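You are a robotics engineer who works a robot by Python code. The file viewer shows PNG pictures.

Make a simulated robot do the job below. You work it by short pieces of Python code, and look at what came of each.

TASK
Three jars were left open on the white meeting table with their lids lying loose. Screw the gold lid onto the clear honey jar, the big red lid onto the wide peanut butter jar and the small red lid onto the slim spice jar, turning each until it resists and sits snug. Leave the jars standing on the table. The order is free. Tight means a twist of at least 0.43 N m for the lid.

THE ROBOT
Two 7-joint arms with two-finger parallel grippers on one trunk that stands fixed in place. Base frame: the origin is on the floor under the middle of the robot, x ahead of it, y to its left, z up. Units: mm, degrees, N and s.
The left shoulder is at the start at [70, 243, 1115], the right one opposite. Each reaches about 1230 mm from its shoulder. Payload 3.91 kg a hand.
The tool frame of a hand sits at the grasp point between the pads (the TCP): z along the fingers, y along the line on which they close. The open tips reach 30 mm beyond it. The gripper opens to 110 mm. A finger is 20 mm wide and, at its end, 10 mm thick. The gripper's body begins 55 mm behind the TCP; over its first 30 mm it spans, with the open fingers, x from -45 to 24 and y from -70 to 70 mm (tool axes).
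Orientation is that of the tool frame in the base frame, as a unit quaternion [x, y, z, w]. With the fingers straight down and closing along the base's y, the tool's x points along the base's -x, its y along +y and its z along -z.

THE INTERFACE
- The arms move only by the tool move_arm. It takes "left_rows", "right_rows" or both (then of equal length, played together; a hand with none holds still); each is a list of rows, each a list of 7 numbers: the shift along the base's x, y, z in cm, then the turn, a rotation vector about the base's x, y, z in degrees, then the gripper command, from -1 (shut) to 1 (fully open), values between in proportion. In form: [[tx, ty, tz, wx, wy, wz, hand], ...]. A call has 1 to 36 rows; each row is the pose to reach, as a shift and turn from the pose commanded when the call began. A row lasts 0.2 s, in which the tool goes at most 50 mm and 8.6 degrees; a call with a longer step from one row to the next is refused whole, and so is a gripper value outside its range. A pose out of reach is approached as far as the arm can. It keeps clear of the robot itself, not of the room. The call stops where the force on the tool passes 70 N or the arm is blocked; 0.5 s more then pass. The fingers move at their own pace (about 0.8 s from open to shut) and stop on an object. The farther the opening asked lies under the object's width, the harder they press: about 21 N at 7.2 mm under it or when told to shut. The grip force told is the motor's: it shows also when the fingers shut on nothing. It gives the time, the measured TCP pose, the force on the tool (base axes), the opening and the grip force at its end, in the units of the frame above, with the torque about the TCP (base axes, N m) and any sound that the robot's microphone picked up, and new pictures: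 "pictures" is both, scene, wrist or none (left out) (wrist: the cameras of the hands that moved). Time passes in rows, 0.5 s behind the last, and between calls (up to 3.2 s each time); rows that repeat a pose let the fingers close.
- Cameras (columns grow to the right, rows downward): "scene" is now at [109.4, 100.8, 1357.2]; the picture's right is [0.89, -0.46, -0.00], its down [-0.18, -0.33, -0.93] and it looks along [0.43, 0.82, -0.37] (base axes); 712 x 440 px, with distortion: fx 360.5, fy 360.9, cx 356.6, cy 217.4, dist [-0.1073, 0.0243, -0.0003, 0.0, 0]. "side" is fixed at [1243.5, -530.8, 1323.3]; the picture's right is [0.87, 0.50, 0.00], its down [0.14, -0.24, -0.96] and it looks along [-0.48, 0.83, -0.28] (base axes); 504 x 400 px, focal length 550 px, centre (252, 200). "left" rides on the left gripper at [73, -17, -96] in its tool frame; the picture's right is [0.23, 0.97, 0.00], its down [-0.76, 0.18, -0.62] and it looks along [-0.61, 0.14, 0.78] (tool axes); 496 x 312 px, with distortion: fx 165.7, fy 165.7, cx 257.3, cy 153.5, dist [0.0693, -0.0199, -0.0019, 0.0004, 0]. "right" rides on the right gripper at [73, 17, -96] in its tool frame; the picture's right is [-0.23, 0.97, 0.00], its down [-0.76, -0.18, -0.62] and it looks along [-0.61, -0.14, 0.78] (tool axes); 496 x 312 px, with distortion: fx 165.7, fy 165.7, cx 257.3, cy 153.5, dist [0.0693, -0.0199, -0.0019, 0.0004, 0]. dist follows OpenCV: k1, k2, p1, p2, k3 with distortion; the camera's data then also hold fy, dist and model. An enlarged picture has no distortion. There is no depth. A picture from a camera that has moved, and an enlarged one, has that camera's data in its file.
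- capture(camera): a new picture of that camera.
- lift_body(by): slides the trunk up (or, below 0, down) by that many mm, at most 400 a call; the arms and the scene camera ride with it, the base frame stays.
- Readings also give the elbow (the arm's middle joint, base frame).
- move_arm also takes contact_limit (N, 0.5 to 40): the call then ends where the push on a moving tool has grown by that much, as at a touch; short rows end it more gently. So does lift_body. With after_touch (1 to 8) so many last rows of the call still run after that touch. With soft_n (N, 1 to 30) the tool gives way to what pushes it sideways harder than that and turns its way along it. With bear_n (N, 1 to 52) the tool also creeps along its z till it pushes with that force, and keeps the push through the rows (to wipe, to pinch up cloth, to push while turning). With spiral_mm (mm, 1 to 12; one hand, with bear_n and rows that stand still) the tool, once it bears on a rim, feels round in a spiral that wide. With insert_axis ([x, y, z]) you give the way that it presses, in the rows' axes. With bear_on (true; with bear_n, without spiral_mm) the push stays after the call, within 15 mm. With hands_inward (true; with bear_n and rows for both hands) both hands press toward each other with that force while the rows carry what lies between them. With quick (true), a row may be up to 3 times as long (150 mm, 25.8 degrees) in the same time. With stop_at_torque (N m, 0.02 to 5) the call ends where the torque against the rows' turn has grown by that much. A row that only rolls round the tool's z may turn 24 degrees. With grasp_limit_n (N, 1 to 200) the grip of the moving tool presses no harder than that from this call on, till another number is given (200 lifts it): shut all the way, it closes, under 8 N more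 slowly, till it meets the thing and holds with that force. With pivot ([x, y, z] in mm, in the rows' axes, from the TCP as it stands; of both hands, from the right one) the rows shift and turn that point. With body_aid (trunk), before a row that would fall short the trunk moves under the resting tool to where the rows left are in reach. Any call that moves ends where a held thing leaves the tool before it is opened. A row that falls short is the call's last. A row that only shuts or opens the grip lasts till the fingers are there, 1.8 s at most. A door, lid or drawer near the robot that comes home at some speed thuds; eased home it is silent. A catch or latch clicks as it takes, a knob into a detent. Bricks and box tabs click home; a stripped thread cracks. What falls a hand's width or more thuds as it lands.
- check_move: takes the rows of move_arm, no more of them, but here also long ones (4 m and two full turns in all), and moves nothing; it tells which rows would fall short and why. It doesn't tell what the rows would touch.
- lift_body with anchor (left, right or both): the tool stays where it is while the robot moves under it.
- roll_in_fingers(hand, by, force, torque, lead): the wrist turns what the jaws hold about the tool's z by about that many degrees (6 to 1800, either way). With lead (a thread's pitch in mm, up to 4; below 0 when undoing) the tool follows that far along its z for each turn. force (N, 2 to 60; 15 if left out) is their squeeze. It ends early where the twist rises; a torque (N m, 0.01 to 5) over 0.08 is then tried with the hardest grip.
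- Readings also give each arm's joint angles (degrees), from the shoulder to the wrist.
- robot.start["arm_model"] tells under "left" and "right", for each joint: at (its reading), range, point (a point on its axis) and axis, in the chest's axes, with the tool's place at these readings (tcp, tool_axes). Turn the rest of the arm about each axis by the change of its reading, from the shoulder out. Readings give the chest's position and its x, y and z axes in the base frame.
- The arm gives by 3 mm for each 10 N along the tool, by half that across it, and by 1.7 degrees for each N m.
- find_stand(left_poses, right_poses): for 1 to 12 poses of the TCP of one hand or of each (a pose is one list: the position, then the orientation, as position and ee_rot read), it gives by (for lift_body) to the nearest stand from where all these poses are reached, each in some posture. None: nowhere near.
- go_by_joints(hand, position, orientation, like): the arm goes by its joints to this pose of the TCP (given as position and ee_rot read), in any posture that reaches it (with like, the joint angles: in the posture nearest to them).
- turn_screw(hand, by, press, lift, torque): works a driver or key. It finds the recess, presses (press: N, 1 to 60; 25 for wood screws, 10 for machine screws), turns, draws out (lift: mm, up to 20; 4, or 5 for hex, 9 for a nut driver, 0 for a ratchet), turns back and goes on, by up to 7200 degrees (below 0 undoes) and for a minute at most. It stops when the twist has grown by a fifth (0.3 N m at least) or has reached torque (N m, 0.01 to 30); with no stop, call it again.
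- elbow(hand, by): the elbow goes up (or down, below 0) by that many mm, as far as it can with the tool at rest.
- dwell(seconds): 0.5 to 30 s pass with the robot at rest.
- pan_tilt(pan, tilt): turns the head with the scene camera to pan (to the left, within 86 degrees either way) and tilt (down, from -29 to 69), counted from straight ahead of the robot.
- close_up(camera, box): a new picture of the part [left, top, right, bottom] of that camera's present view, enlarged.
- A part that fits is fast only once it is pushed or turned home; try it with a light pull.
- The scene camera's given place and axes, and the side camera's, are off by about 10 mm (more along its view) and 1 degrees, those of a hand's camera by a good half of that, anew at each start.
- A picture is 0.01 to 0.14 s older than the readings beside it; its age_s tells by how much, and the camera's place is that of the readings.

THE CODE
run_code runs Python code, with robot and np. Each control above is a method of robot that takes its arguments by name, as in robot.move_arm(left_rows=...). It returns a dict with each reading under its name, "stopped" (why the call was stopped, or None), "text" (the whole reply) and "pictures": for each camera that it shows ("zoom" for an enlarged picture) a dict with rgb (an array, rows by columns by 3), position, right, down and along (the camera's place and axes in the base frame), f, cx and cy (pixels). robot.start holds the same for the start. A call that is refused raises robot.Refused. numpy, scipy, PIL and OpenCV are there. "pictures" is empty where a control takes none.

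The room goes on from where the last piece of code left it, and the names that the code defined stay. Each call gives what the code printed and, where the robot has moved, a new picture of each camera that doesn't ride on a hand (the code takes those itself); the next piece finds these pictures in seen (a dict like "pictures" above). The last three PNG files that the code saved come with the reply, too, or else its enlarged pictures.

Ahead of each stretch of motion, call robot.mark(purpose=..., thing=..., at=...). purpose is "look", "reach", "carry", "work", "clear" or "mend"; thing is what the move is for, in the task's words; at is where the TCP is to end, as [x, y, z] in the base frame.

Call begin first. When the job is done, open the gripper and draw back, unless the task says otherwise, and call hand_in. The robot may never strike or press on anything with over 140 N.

Request:
begin()

```text
The code runs in /workdir/runs/start0.
time: 0.0
left_position: [500.9, 688.7, 994.9]
left_ee_rot: [0.0, 1.0, 0.001, -0.001]
left_wrist_force: [0.2, -0.8, -0.8]
left_wrist_torque: [-0.02, 0.01, -0.03]
left_width: 109.9
left_finger_force: 0.0
left_joint angles: [-19.3, 72.3, 42.0, 116.0, 83.1, -116.1, 15.1]
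left_elbow: [48.9, 767.0, 974.9]
right_position: [637.0, 68.2, 1018.6]
right_ee_rot: [0.0, 1.0, 0.0, 0.0]
right_wrist_force: [0.2, -0.7, -0.5]
right_wrist_torque: [0.04, 0.0, -0.01]
right_width: 110.3
right_finger_force: 0.1
right_joint angles: [75.7, 19.0, -62.9, 111.9, 84.5, -115.3, 88.3]
right_elbow: [581.7, -388.5, 1003.2]
trunk travel left (down, up): [-560.0, 380.0]
chest position: [7.7, 5.5, 1114.3]
chest axes: [[1.0, 0.0, -0.0073], [0.0, 1.0, -0.0044], [0.0073, 0.0044, 1.0]]
head pan, tilt: [62.4, 21.4]
at 0 s; pictures: scene, side
```

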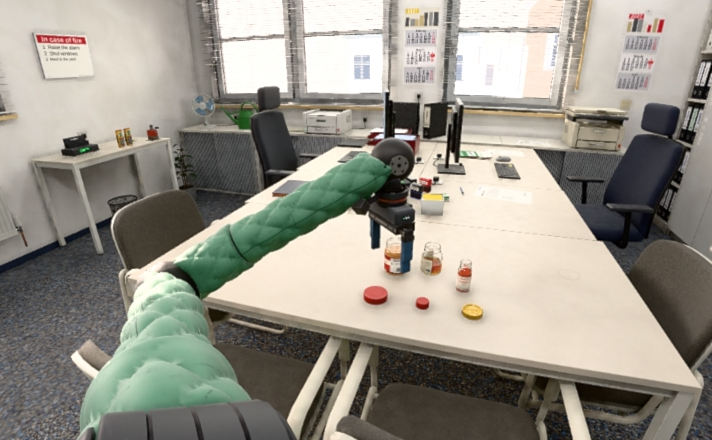

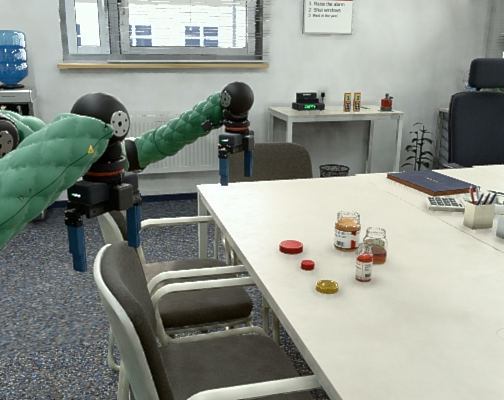

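```python
import json
print(robot.start.keys())
print(robot.start['arm_model'])
for k,v in robot.start['pictures'].items():
    print(k,{a:b for a,b in v.items() if a!='rgb'})
from PIL import Image
z1=robot.close_up(camera='scene',box=[350,225,500,330])
z2=robot.close_up(camera='side',box=[270,200,400,304])
for n,z in (('a',z1),('b',z2)):
    p=z['pictures']['zoom']
    print({a:b for a,b in p.items() if a!='rgb'},p['rgb'].shape)
    Image.fromarray(p['rgb']).save(n+'.png')
```

```text
dict_keys(['stopped', 'text', 'time', 'left_position', 'left_ee_rot', 'left_wrist_force', 'left_wrist_torque', 'left_width', 'left_finger_force', 'left_joint angles', 'left_elbow', 'right_position', 'right_ee_rot', 'right_wrist_force', 'right_wrist_torque', 'right_width', 'right_finger_force', 'right_joint angles', 'right_elbow', 'trunk travel left (down, up)', 'chest position', 'chest axes', 'head pan, tilt', 'pictures', 'arm_model'])
{'left': {'at': [-19.31, 72.34, 41.99, 115.97, 83.14, -116.14, 15.07], 'range': [[-66.0, 170.0], [-23.0, 147.0], [-147.0, 147.0], [2.0, 144.0], [-164.0, 164.0], [-115.0, 115.0], [-172.0, 172.0]], 'point': [[61.8, 150.9, 1.9], [61.8, 237.6, 2.2], [45.9, 392.4, -43.6], [42.5, 761.0, -137.2], [191.5, 758.3, -68.8], [483.7, 678.0, 84.1], [484.5, 678.4, 29.1]], 'axis': [[0.0, -1.0, -0.0044], [0.9461, 0.0015, -0.3238], [0.0983, -0.9541, 0.2829], [0.4036, -0.2216, -0.8877], [-0.8609, 0.2367, -0.4504], [-0.2595, -0.9657, -0.0115], [-0.0137, -0.0083, 0.9999]], 'slides': [False, False, False, False, False, False, False], 'tcp': [486.3, 679.5, -105.9], 'tool_axes': [[-0.9999, -0.0004, -0.0137], [-0.0006, 1.0, 0.0083], [0.0137, 0.0083, -0.9999]]}, 'right': {'at': [75.66, 19.02, -62.87, 111.88, 84.54, -115.31, 88.3], 'range': [[-66.0, 170.0], [-23.0, 147.0], [-147.0, 147.0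], [2.0, 144.0], [-164.0, 164.0], [-115.0, 115.0], [-172.0, 172.0]], 'point': [[61.9, -160.8, 0.5], [61.9, -247.4, 0.1], [210.7, -300.1, -37.0], [572.6, -391.9, -109.7], [613.0, -247.7, -43.0], [620.1, 58.0, 104.6], [620.9, 58.4, 49.6]], 'axis': [[0.0, -1.0, -0.0044], [-0.2406, 0.0043, -0.9706], [0.9177, -0.3248, -0.2289], [0.07, -0.4351, 0.8977], [0.0209, 0.9003, 0.4347], [0.9995, -0.0298, 0.0136], [0.0138, 0.0076, -0.9999]], 'slides': [False, False, False, False, False, False, False], 'tcp': [622.7, 59.4, -85.4], 'tool_axes': [[-0.9999, 0.0001, -0.0138], [0.0, 1.0, 0.0076], [0.0138, 0.0076, -0.9999]]}}
scene {'position': array([ 109.4,  100.8, 1357.2]), 'right': array([ 0.8864, -0.4629, -0.0044]), 'down': array([-0.1755, -0.3272, -0.9285]), 'along': array([ 0.4284,  0.8238, -0.3712]), 'f': 360.5, 'cx': 356.6, 'cy': 217.4, 'fy': 360.9, 'dist': array([-0.1073,  0.0243, -0.0003,  0.    ,  0.    ]), 'model': 'radial', 'age_s': 0.019}
right {'position': array([ 564.2,   85.9, 1114.5]), 'right': array([ 0.2288,  0.9735, -0.0024]), 'down': array([ 0.7621, -0.1776,  0.6227]), 'along': array([ 0.6058, -0.1442, -0.7824]), 'f': 165.7, 'cx': 257.3, 'cy': 153.5, 'fy': 165.7, 'dist': array([ 0.0693, -0.0199, -0.0019,  0.0004,  0.    ]), 'model': 'radial', 'age_s': 0.034}
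left {'position': array([ 427.5,  672.1, 1091.3]), 'right': array([-2.284e-01,  9.735e-01,  6.000e-04]), 'down': array([0.7625, 0.1784, 0.6219]), 'along': array([ 0.6053,  0.1425, -0.7831]), 'f': 165.7, 'cx': 257.3, 'cy': 153.5, 'fy': 165.7, 'dist': array([ 0.0693, -0.0199, -0.0019,  0.0004,  0.    ]), 'model': 'radial', 'age_s': 0.044}
side {'position': array([1243.5, -530.8, 1323.3]), 'right': array([0.8686, 0.4956, 0.    ]), 'down': array([ 0.1386, -0.2429, -0.9601]), 'along': array([-0.4758,  0.8339, -0.2796]), 'f': 549.5, 'cx': 252.0, 'cy': 200.0, 'age_s': 0.098}
{'position': array([ 109.4,  100.8, 1357.2]), 'right': array([ 0.8864, -0.4629, -0.0044]), 'down': array([-0.1755, -0.3272, -0.9285]), 'along': array([ 0.4284,  0.8238, -0.3712]), 'f': 1475.8, 'cx': 67.8, 'cy': -31.1, 'age_s': 0.019} (443, 712, 3)
{'position': array([1243.5, -530.8, 1323.3]), 'right': array([0.8686, 0.4956, 0.    ]), 'down': array([ 0.1386, -0.2429, -0.9601]), 'along': array([-0.4758,  0.8339, -0.2796]), 'f': 2113.4, 'cx': -67.2, 'cy': 0.0, 'age_s': 0.098} (400, 504, 3)
at 0 s; pictures: a.png, b.png
```

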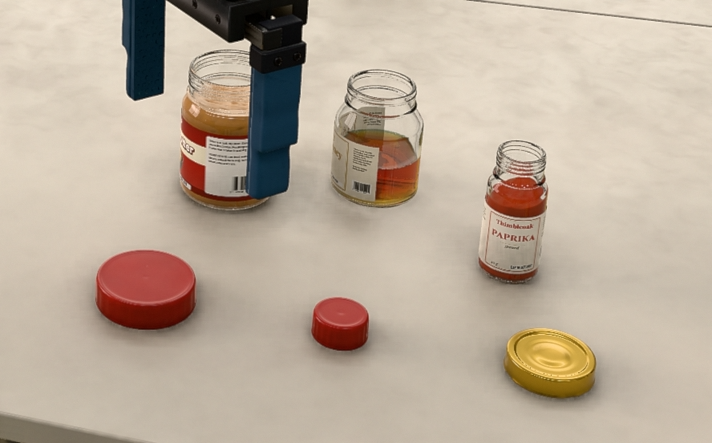

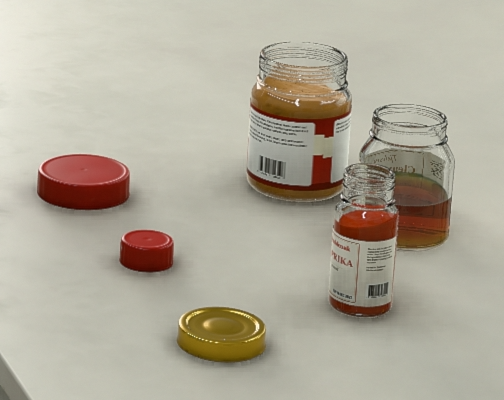

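```python
import cv2
def ray(p,u,v):
    if 'dist' in p and p.get('dist') is not None:
        K=np.array([[p['f'],0,p['cx']],[0,p.get('fy',p['f']),p['cy']],[0,0,1]])
        x,y=cv2.undistortPointsIter(np.array([[[u,v]]],float),K,np.array(p['dist'],float),None,None,(3,50,1e-9))[0,0]
    else:
        x=(u-p['cx'])/p['f'];y=(v-p['cy'])/p['f']
    d=p['right']*x+p['down']*y+p['along']
    return np.array(p['position'],float),d/np.linalg.norm(d)
def proj(p,P):
    P=np.atleast_2d(np.array(P,float))-p['position']
    X=np.stack([P@p['right'],P@p['down'],P@p['along']],1)
    if 'dist' in p:
        K=np.array([[p['f'],0,p['cx']],[0,p.get('fy',p['f']),p['cy']],[0,0,1]])
        return cv2.projectPoints(X,np.zeros(3),np.zeros(3),K,np.array(p['dist'],float))[0][:,0]
    return np.stack([X[:,0]/X[:,2]*p['f']+p['cx'],X[:,1]/X[:,2]*p['f']+p['cy']],1)
def tri(rays):
    A=np.zeros((3,3));b=np.zeros(3)
    for o,d in rays:
        M=np.eye(3)-np.outer(d,d);A+=M;b+=M@o
    P=np.linalg.solve(A,b)
    return P,[np.linalg.norm(np.cross(P-o,d)) for o,d in rays]
def onz(p,u,v,z):
    o,d=ray(p,u,v);return o+d*(z-o[2])/d[2]
A=z1['pictures']['zoom'];B=z2['pictures']['zoom']
pts={'biglid':((146,276),(83.5,169)),'smalllid':((340.5,310),(146.5,239)),'gold':((550.5,352.5),(221.5,324)),
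'pb_top':((224,66),(304,53)),'honey_top':((382,83),(410,114)),'spice_top':((521,151),(369.5,171.5))}
for k,(a,b) in pts.items():
    print(k,tri([ray(A,*a),ray(B,*b)]))
for c in ('left','right'):
    r=robot.capture(camera=c);p=r['pictures'][c]
    Image.fromarray(p['rgb']).resize((992,624),Image.LANCZOS).save(c+'.png')
```

```text
biglid (array([578.74706901, 882.56264523, 741.18217065]), [np.float64(10.228187353007991), np.float64(10.228187353008014)])
smalllid (array([678.24098052, 782.36472041, 739.82189713]), [np.float64(11.112990112673339), np.float64(11.11299011267359)])
gold (array([777.59041461, 681.47140184, 735.96569393]), [np.float64(10.593189954383641), np.float64(10.593189954383517)])
pb_top (array([715.07241264, 993.45995969, 830.28125926]), [np.float64(12.606876953673908), np.float64(12.606876953673975)])
honey_top (array([822.54961354, 926.17088204, 818.99671269]), [np.float64(12.919102661269822), np.float64(12.919102661269761)])
spice_top (array([838.10577617, 786.77100701, 821.84074406]), [np.float64(11.967165173402934), np.float64(11.967165173403103)])
at 0 s; pictures: left.png, right.png
```

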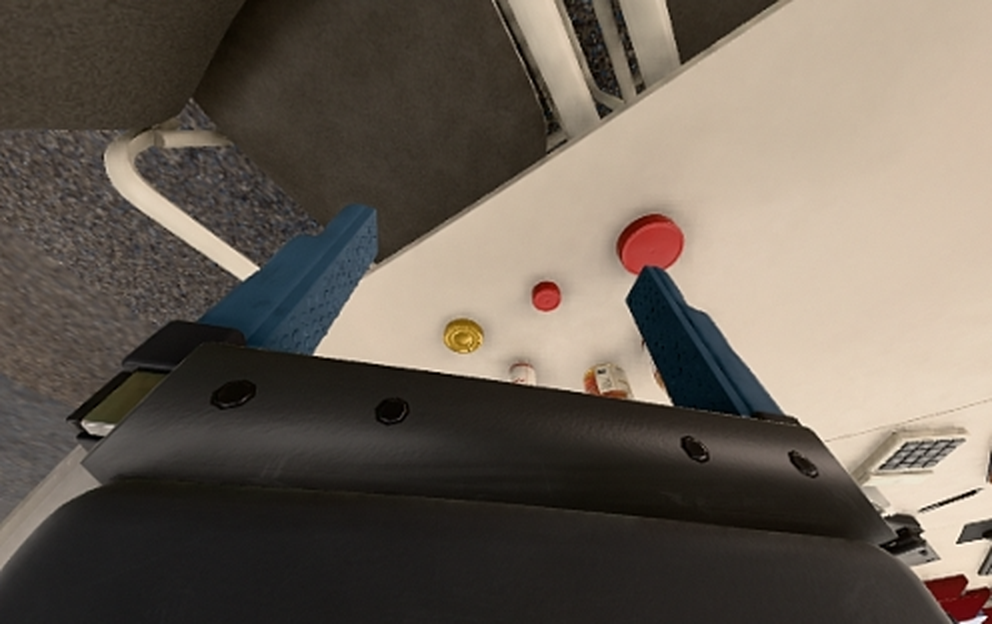

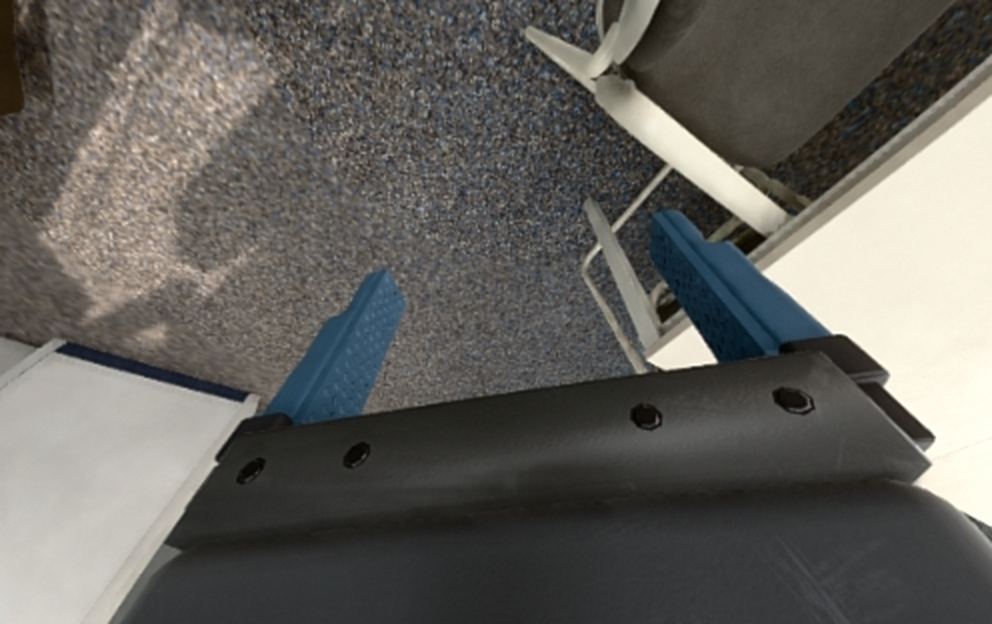

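```python
np.set_printoptions(precision=2,suppress=True,linewidth=160)
Z={}
def zoom(name,cam,box,save=True,scale=1):
    p=robot.close_up(camera=cam,box=[int(round(b)) for b in box])['pictures']['zoom'];p['cam']=cam
    Z[name]=p
    if save:
        im=Image.fromarray(p['rgb'])
        if scale!=1: im=im.resize((int(im.width*scale),int(im.height*scale)),Image.LANCZOS)
        im.save(name+'.png')
    return p
p=zoom('s_jars','side',[320,208,410,284],scale=2);print(p['f'],p['cx'],p['cy'],p['rgb'].shape)
p=zoom('c_jars','scene',[378,230,484,296],scale=2);print(p['f'],p['cx'],p['cy'],p['rgb'].shape)
p=zoom('l_lids','left',[205,98,365,202],scale=2);print(p['f'],p['cx'],p['cy'],p['rgb'].shape)
```

```text
2892.1 -342.7 -42.1 (400, 504, 3)
2365.6 -140.3 -82.8 (443, 712, 3)
500.9 167.6 165.7 (312, 496, 3)
at 0 s; pictures: s_jars.png, c_jars.png, l_lids.png
```

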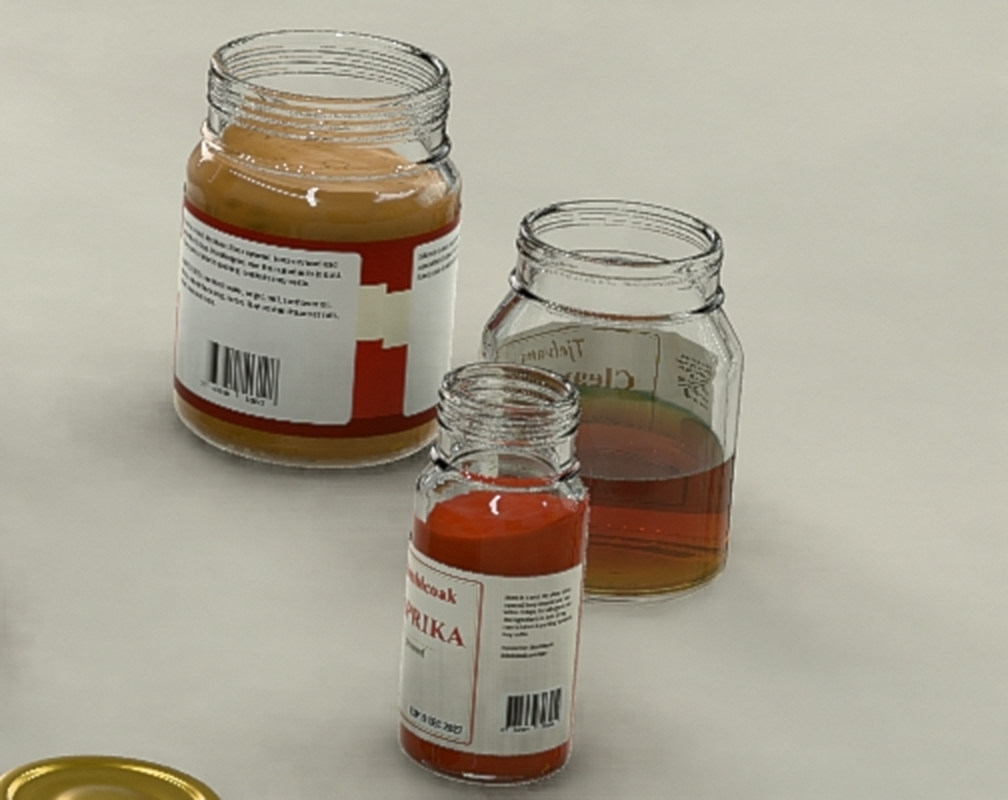

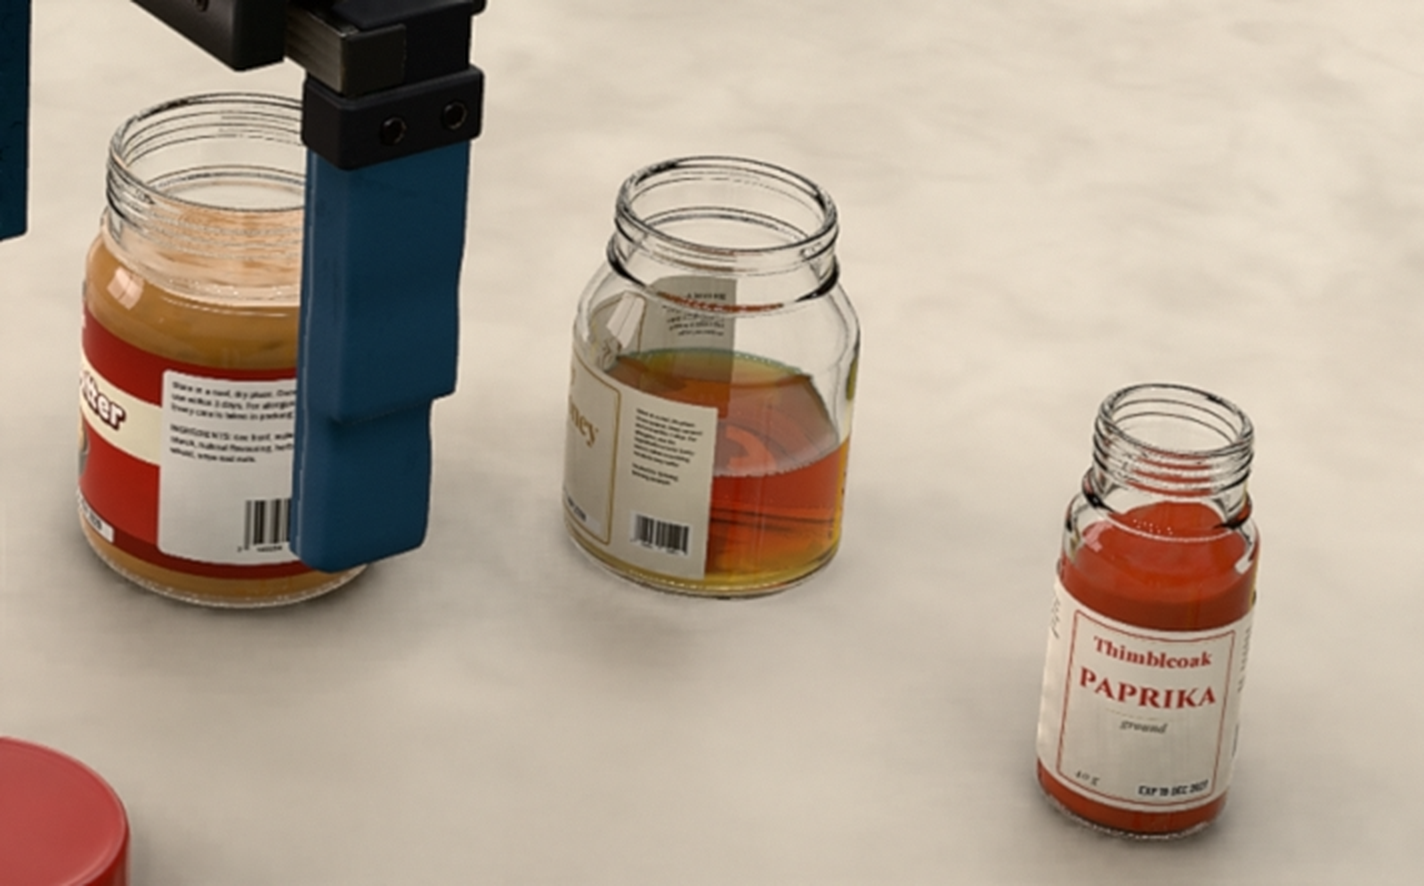

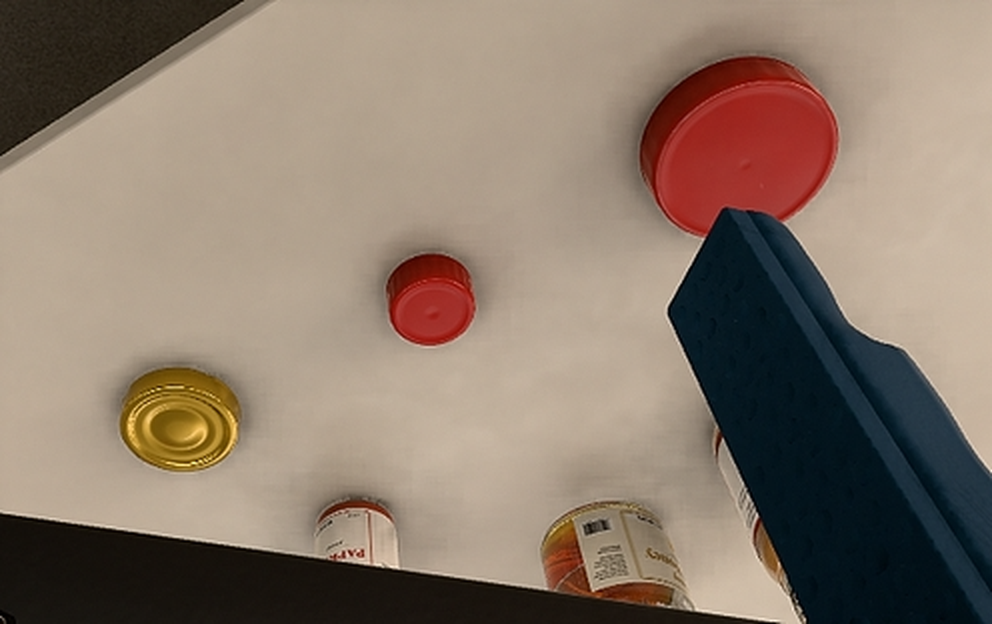

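```python
p=zoom('s_lids','side',[268,232,354,300],scale=2)
p=zoom('c_lids','scene',[358,262,490,344],scale=2)
p=zoom('s_lh','side',[195,125,279,191],scale=2)
```

```text
at 0 s; pictures: s_lids.png, c_lids.png, s_lh.png
```

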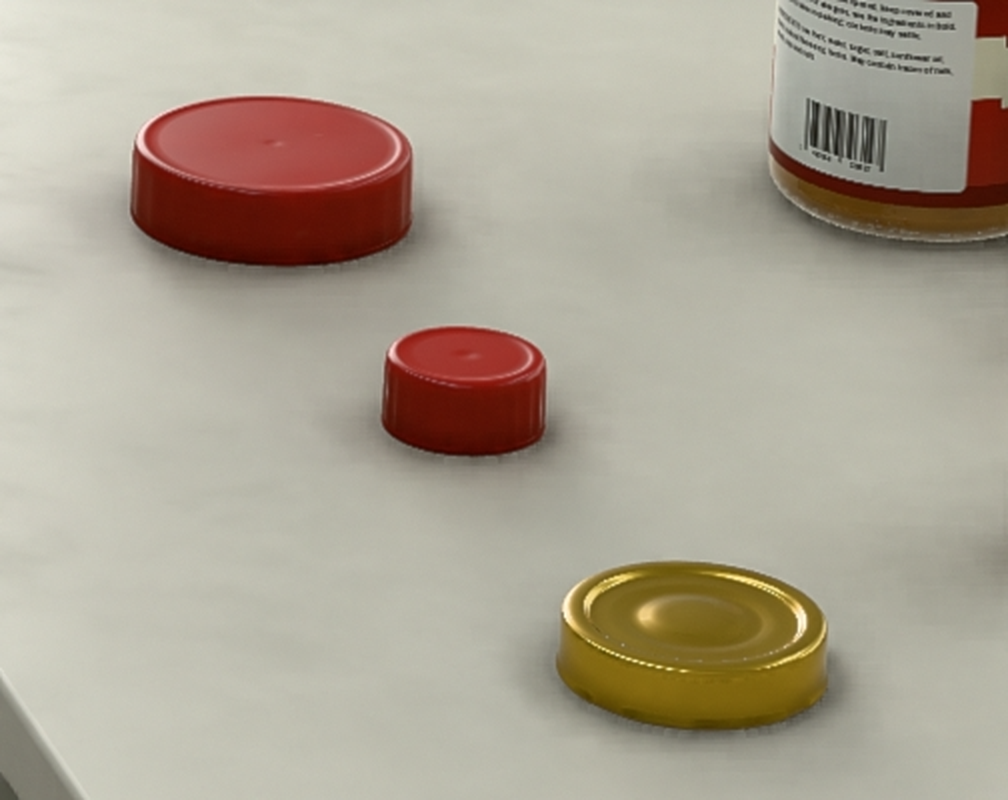

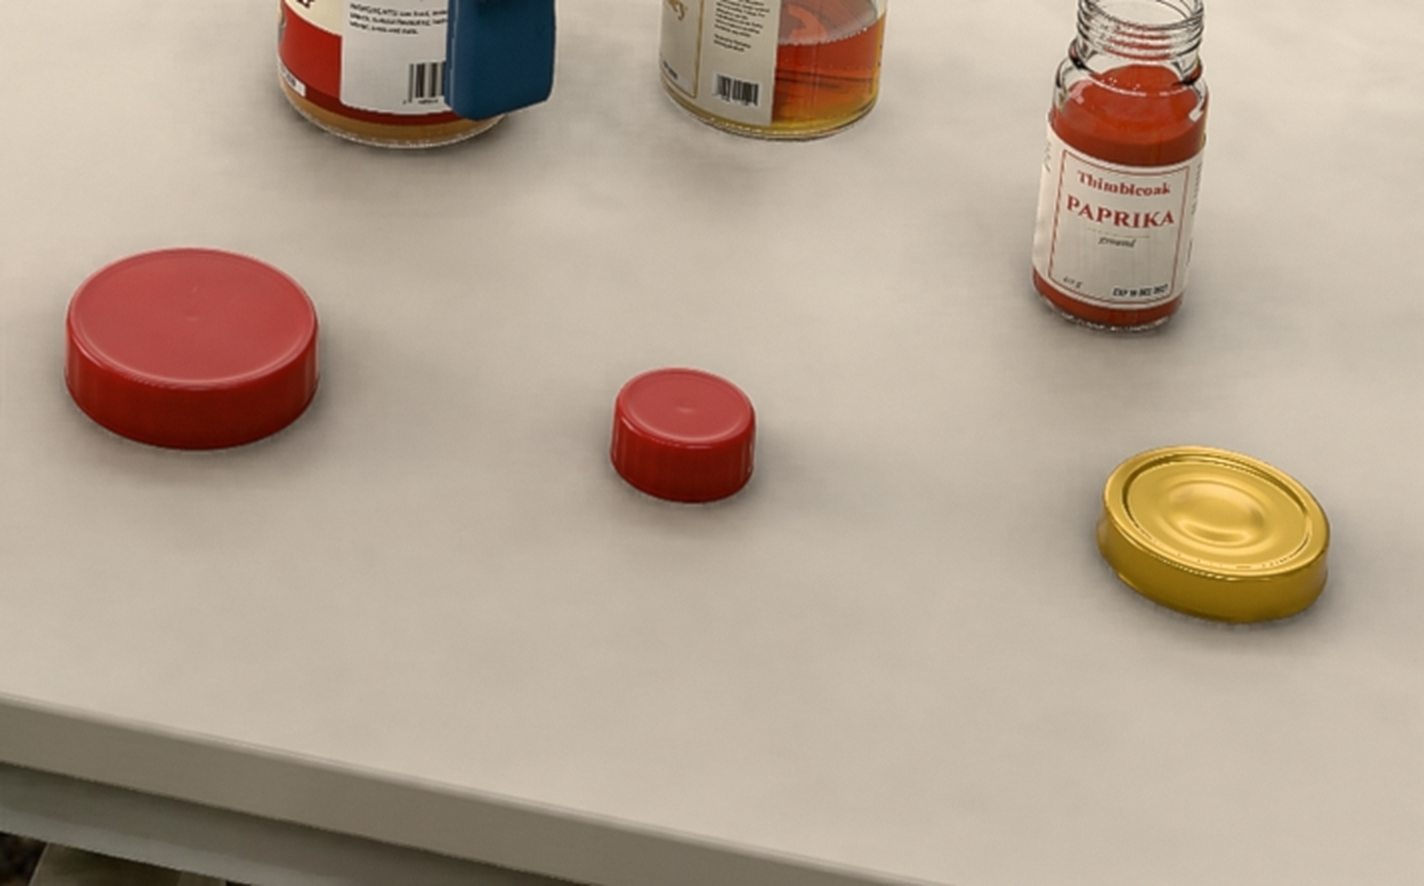

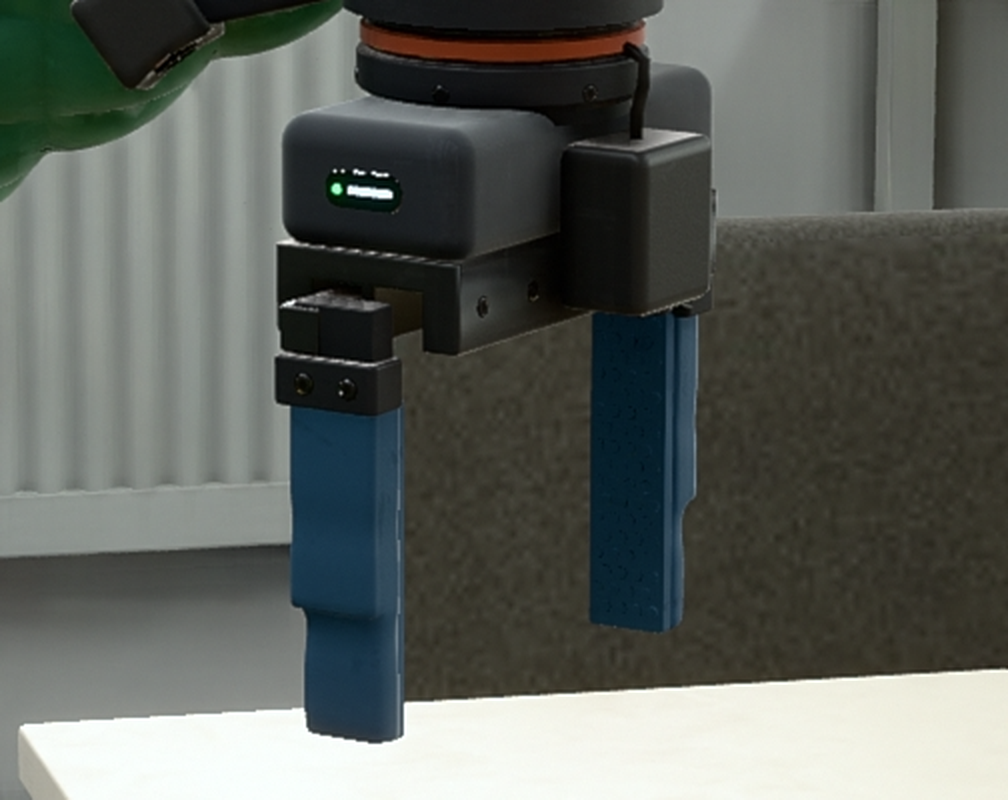

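```python
p=zoom('s_rh','side',[55,200,155,280],scale=2)
p=zoom('c_lh','scene',[335,208,450,280],scale=2)
for c in ('left','right'):
    Z[c+'0']=robot.capture(camera=c)['pictures'][c]
Image.fromarray(robot.start['pictures']['scene']['rgb']).resize((1424,880),Image.LANCZOS).save('scene0.png')
```

```text
at 0 s; pictures: s_rh.png, c_lh.png, scene0.png
```

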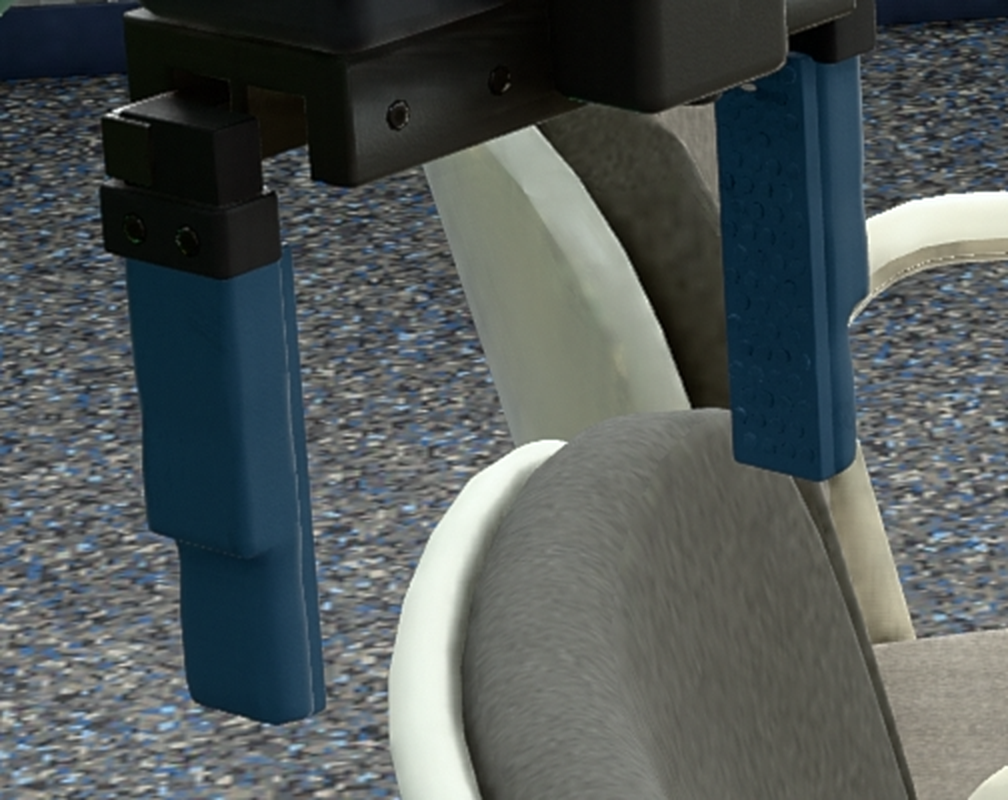

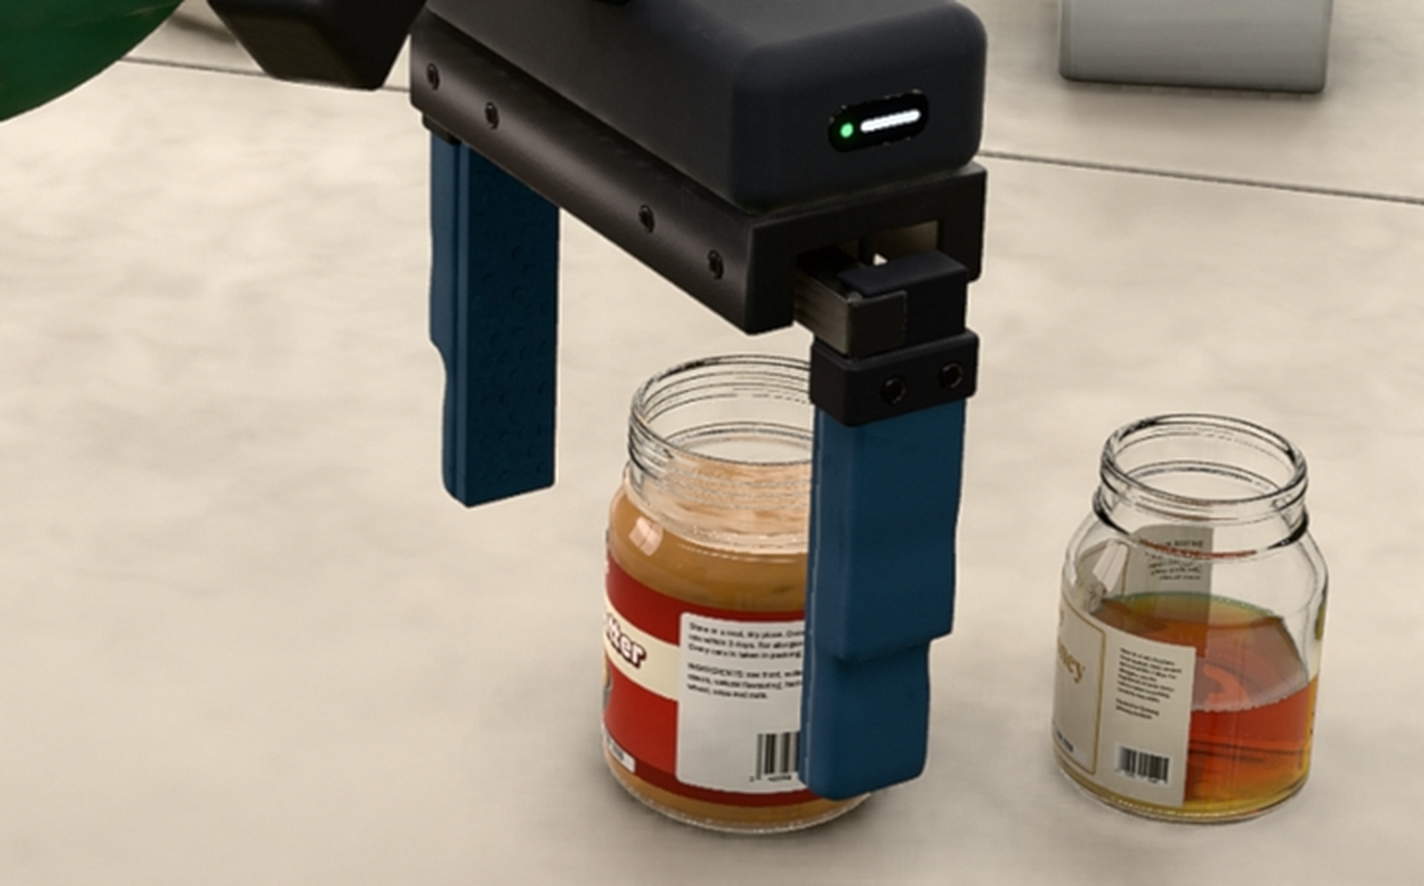

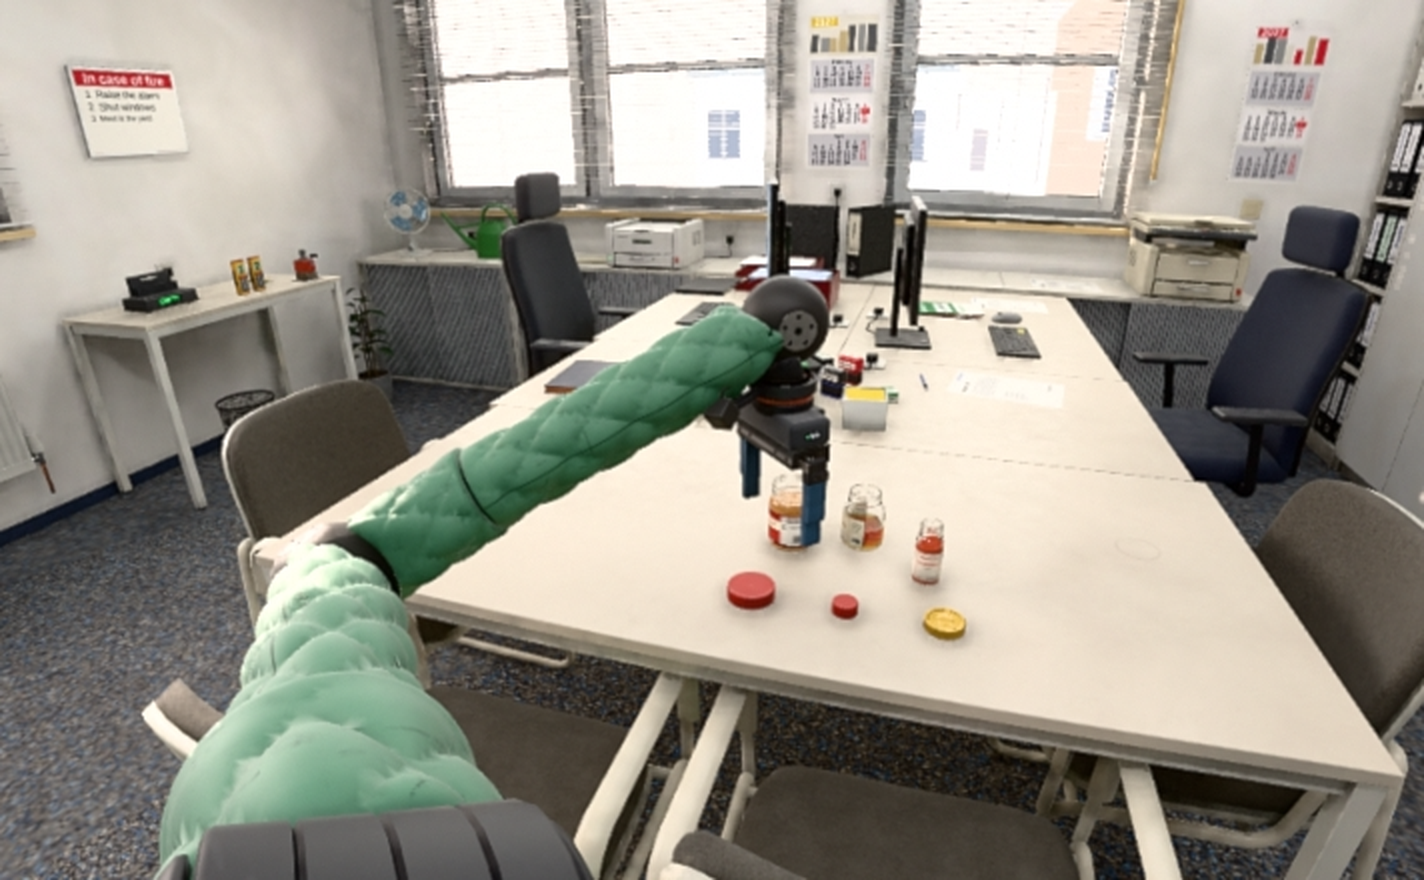

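```python
from scipy.spatial.transform import Rotation as Rot
from scipy.optimize import least_squares
S0=robot.start
def st(r,h): return dict(p=np.array(r[h+'_position'],float),R=Rot.from_quat(r[h+'_ee_rot']).as_matrix(),w=r[h+'_width'])
for k in Z: Z[k]['st']={h:st(S0,h) for h in('left','right')}
Z['left0']['cam']='left';Z['right0']['cam']='right'
print(S0['left_ee_rot'],S0['right_ee_rot'])
# tool points: name -> (prior xyz, sigma, finger side)
TP={'t++':([10,0,30],.4,1),'t-+':([-10,0,30],.4,1),'t+-':([10,0,30],.4,-1),'t--':([-10,0,30],.4,-1),
 'fs+':([6,-17,-48],5,-1),'fs-':([-6,-17,-48],5,-1),'led':([8,-68,-85],8,0)}
OBS=[] # (pic, kind, name, u, v, sigma)
def add(pic,kind,d,s=2,sig=1.0):
    for n,(u,v) in d.items(): OBS.append((pic,kind,n,u/s,v/s,sig))
add('s_lh','left',{'t++':(590,624),'t-+':(664,632),'t--':(404,737),'fs+':(302,383),'fs-':(347,389),'b-0':(482,306),'b-1':(533,290),'led':(336,189)})
add('s_rh','right',{'t++':(734,459),'t-+':(820,481),'t--':(326,709),'fs+':(133,229),'fs-':(187,241),'b-0':(399,115),'b-1':(500,79)})
add('c_lh','left',{'t++':(468,507),'t-+':(554,484),'t+-':(799,780),'fs+':(893,389),'fs-':(951,375),'b+3':(432,76),'b+2':(491,115),'b+1':(646,217),'b+0':(715,264),'led':(847,130)})
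add('left0','left',{'b+0':(233,394),'b+1':(392,411),'b+2':(695,449),'b+3':(803,463),'t+-':(377,208),'t--':(378,254)},sig=.8)
add('l_lids','left',{'t++':(724,208),'t-+':(668,311)},sig=1.5)
add('right0','right',{'b+0':(251,470),'b+1':(357,455),'b+2':(646,416),'b+3':(793,400),'t+-':(387,270),'t--':(406,303),'t++':(652,214),'t-+':(651,259)},sig=.8)
add('s_lids','w',{'big':(274,143),'small':(467,354),'gold':(695,613)})
add('c_lids','w',{'big':(192,318),'small':(686,408),'gold':(1216,511)})
add('l_lids','w',{'big':(745,165),'small':(433,314),'gold':(180,428)},sig=.7)
add('s_jars','w',{'honey':(621,231),'spice':(511,385),'pb':(331,64)})
add('c_jars','w',{'honey':(727,204),'spice':(1175,420)})
add('c_jars','w',{'pb':(238,151)},sig=3)
W={'big':[578,882,741],'small':[678,782,740],'gold':[777,681,736],'pb':[715,993,830],'honey':[822,926,819],'spice':[838,787,822]}
CAMS=['scene','side','left','right'];CS={'scene':(8,1),'side':(8,1),'left':(4,.6),'right':(4,.6)}
def corr(p,c):
    M=np.stack([p['right'],p['down'],p['along']],1)
    U,_,Vt=np.linalg.svd(M);M=U@Vt
    M2=M@Rot.from_rotvec(np.radians(c[3:])).as_matrix()
    q=dict(p);q['position']=p['position']+M@c[:3];q['right'],q['down'],q['along']=M2.T
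    return q
def ba(verbose=True):
    global CC,WW,TT,BS
    wn=list(W);tn=list(TP)
    x0=np.concatenate([np.zeros(24),[24,60,35,-62],np.ravel([TP[n][0] for n in tn]),np.ravel([W[n] for n in wn])])
    def un(x):
        cc={c:x[6*i:6*i+6] for i,c in enumerate(CAMS)};bs=x[24:28]
        tt={n:x[28+3*i:31+3*i] for i,n in enumerate(tn)};o=28+3*len(tn)
        ww={n:x[o+3*i:o+3+3*i] for i,n in enumerate(wn)}
        return cc,bs,tt,ww
    def f(x):
        cc,bs,tt,ww=un(x);res=[];cache={}
        for pic,kind,n,u,v,s in OBS:
            if pic not in cache: cache[pic]=corr(Z[pic],cc[Z[pic]['cam']])
            if kind=='w':P=ww[n]
            else:
                h=Z[pic]['st'][kind]
                if n[0]=='b': t=np.array([bs[0]*(1 if n[1]=='+' else -1),[-bs[1],-bs[2],bs[2],bs[1]][int(n[2])],bs[3]])
                else: t=tt[n]+np.array([0,TP[n][2]*h['w']/2,0])
                P=h['p']+h['R']@t
            res+=list((proj(cache[pic],P)[0]-[u,v])/s)
        for c in CAMS: res+=list(cc[c][:3]/CS[c][0]/np.array([1,1,1.6]))+list(cc[c][3:]/CS[c][1])
        for n in tn: res+=list((tt[n]-TP[n][0])/TP[n][1])
        return np.array(res)
    r=least_squares(f,x0);CC,BS,TT,WW=un(r.x)
    sd=un(np.sqrt(np.diag(np.linalg.inv(r.jac.T@r.jac))))
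    if verbose:
        print('cost',r.cost,len(OBS),'bs',BS)
        for c in CAMS: print(c,CC[c],sd[0][c])
        for n in tn: print(n,TT[n])
        for n in wn: print(n,WW[n],sd[3][n])
        for i,o in enumerate(OBS):
            e=r.fun[2*i:2*i+2]
            if np.linalg.norm(e)>2: print('res',o[:3],e)
ba()
```

```text
[0.0, 1.0, 0.001, -0.001] [0.0, 1.0, 0.0, 0.0]
cost 16.36555355224011 56 bs [ 23.39  45.3   24.81 -63.71]
scene [ 2.8   0.84 16.   -0.82  0.23  0.45] [2.39 1.95 2.78 0.14 0.18 0.14]
side [-2.55  0.43 -1.74  0.19  0.13 -0.41] [2.48 1.6  3.24 0.06 0.1  0.16]
left [-1.65  1.68  4.75  0.52  0.46  0.51] [0.33 0.37 0.57 0.16 0.17 0.14]
right [-2.75 -0.74  1.3   0.14  0.49 -0.03] [0.43 0.49 0.59 0.26 0.24 0.19]
t++ [ 9.43  0.3  30.  ]
t-+ [-9.96  0.34 29.94]
t+- [ 9.9  -0.32 30.01]
t-- [-9.66 -0.44 30.04]
fs+ [  6.   -15.51 -48.2 ]
fs- [ -5.17 -15.57 -48.18]
led [  6.72 -56.   -87.48]
big [580.03 875.66 739.85] [0.85 1.28 0.86]
small [678.34 777.14 737.51] [0.91 1.15 0.88]
gold [776.28 678.69 732.72] [1.08 1.23 1.  ]
pb [717.47 979.36 828.77] [1.   2.42 1.2 ]
honey [822.13 919.23 815.01] [0.93 1.79 1.23]
spice [837.14 781.94 818.39] [1.01 1.45 1.16]
at 0 s; pictures: none, as the robot has not moved
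```

```python
def C(n): return corr(Z[n],CC[Z[n]['cam']])
th=np.linspace(0,2*np.pi,721)
def circ(c,r,z=None):
    z=c[2] if z is None else z
    return np.stack([c[0]+r*np.cos(th),c[1]+r*np.sin(th),np.full_like(th,z)],1)
from scipy.optimize import brentq
def rad(pic,c,z,l,r_):
    p=C(pic);return brentq(lambda r:np.ptp(proj(p,circ(c,r,z))[:,0])-(r_-l)/2,3,80)
def zbot(pic,c,r,v):
    p=C(pic);return brentq(lambda z:proj(p,circ(c,r,z))[:,1].max()-v/2,600,900)
for n,pic,l,r_,b in [('big','s_lids',132,413,265),('big','c_lids',66,319,449),('small','s_lids',383,547,455),('small','c_lids',613,756,502),('gold','s_lids',560,828,729),('gold','c_lids',1102,1330,622)]:
    r=rad(pic,WW[n],WW[n][2]-6,l,r_);print(n,2*r,zbot(pic,WW[n],r,b))
for n,pic,l,r_,l2,r2,b in [('pb','s_jars',210,451,180,459,468),('honey','s_jars',519,723,482,743,602),('honey','c_jars',615,838,570,855,597),('spice','s_jars',441,581,408,583,786),('spice','c_jars',1096,1254,1052,1248,838)]:
    r=rad(pic,WW[n],WW[n][2]-3,l,r_);r2_=rad(pic,WW[n],770,l2,r2);print(n,2*r,2*r2_,zbot(pic,WW[n],r2_-3,b))
Z['scene0']=dict(S0['pictures']['scene'],cam='scene');Z['side0']=dict(S0['pictures']['side'],cam='side')
for uv in [(700,387),(205,298),(128,271),(603,241)]: print('table',onz(C('scene0'),*uv,720))
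for uv in [(197,185),(335,399)]: print('table s',onz(C('side0'),*uv,720))
Image.fromarray(S0['pictures']['side']['rgb']).resize((1512,1200),Image.LANCZOS).save('side0.png')
```

```text
big 72.03081630456747 720.6254049838302
big 71.68601891673735 721.3880115564235
small 38.695525639717935 719.9696402367672
small 38.56860070333287 720.6871556930402
gold 57.73217470072272 719.1564535296263
gold 57.549670026725046 720.0297862252155
pb 67.84383103153779 79.29187525313824 719.8821369352819
honey 53.611677571446 69.12313702224904 720.9169427243642
honey 53.98716824891717 69.97153923784131 722.20964598449
spice 34.01128565222185 42.900835488841906 718.900881339589
spice 34.05881610924789 42.98979583051755 719.8607376272658
table [1028.09  215.37  720.  ]
table [ 124.44 1117.15  720.  ]
table [-106.7  1413.91  720.  ]
table [1574.14  745.11  720.  ]
table s [-116.72 1372.61  720.  ]
table s [960.26 265.   720.  ]
at 0 s; pictures: side0.png
```

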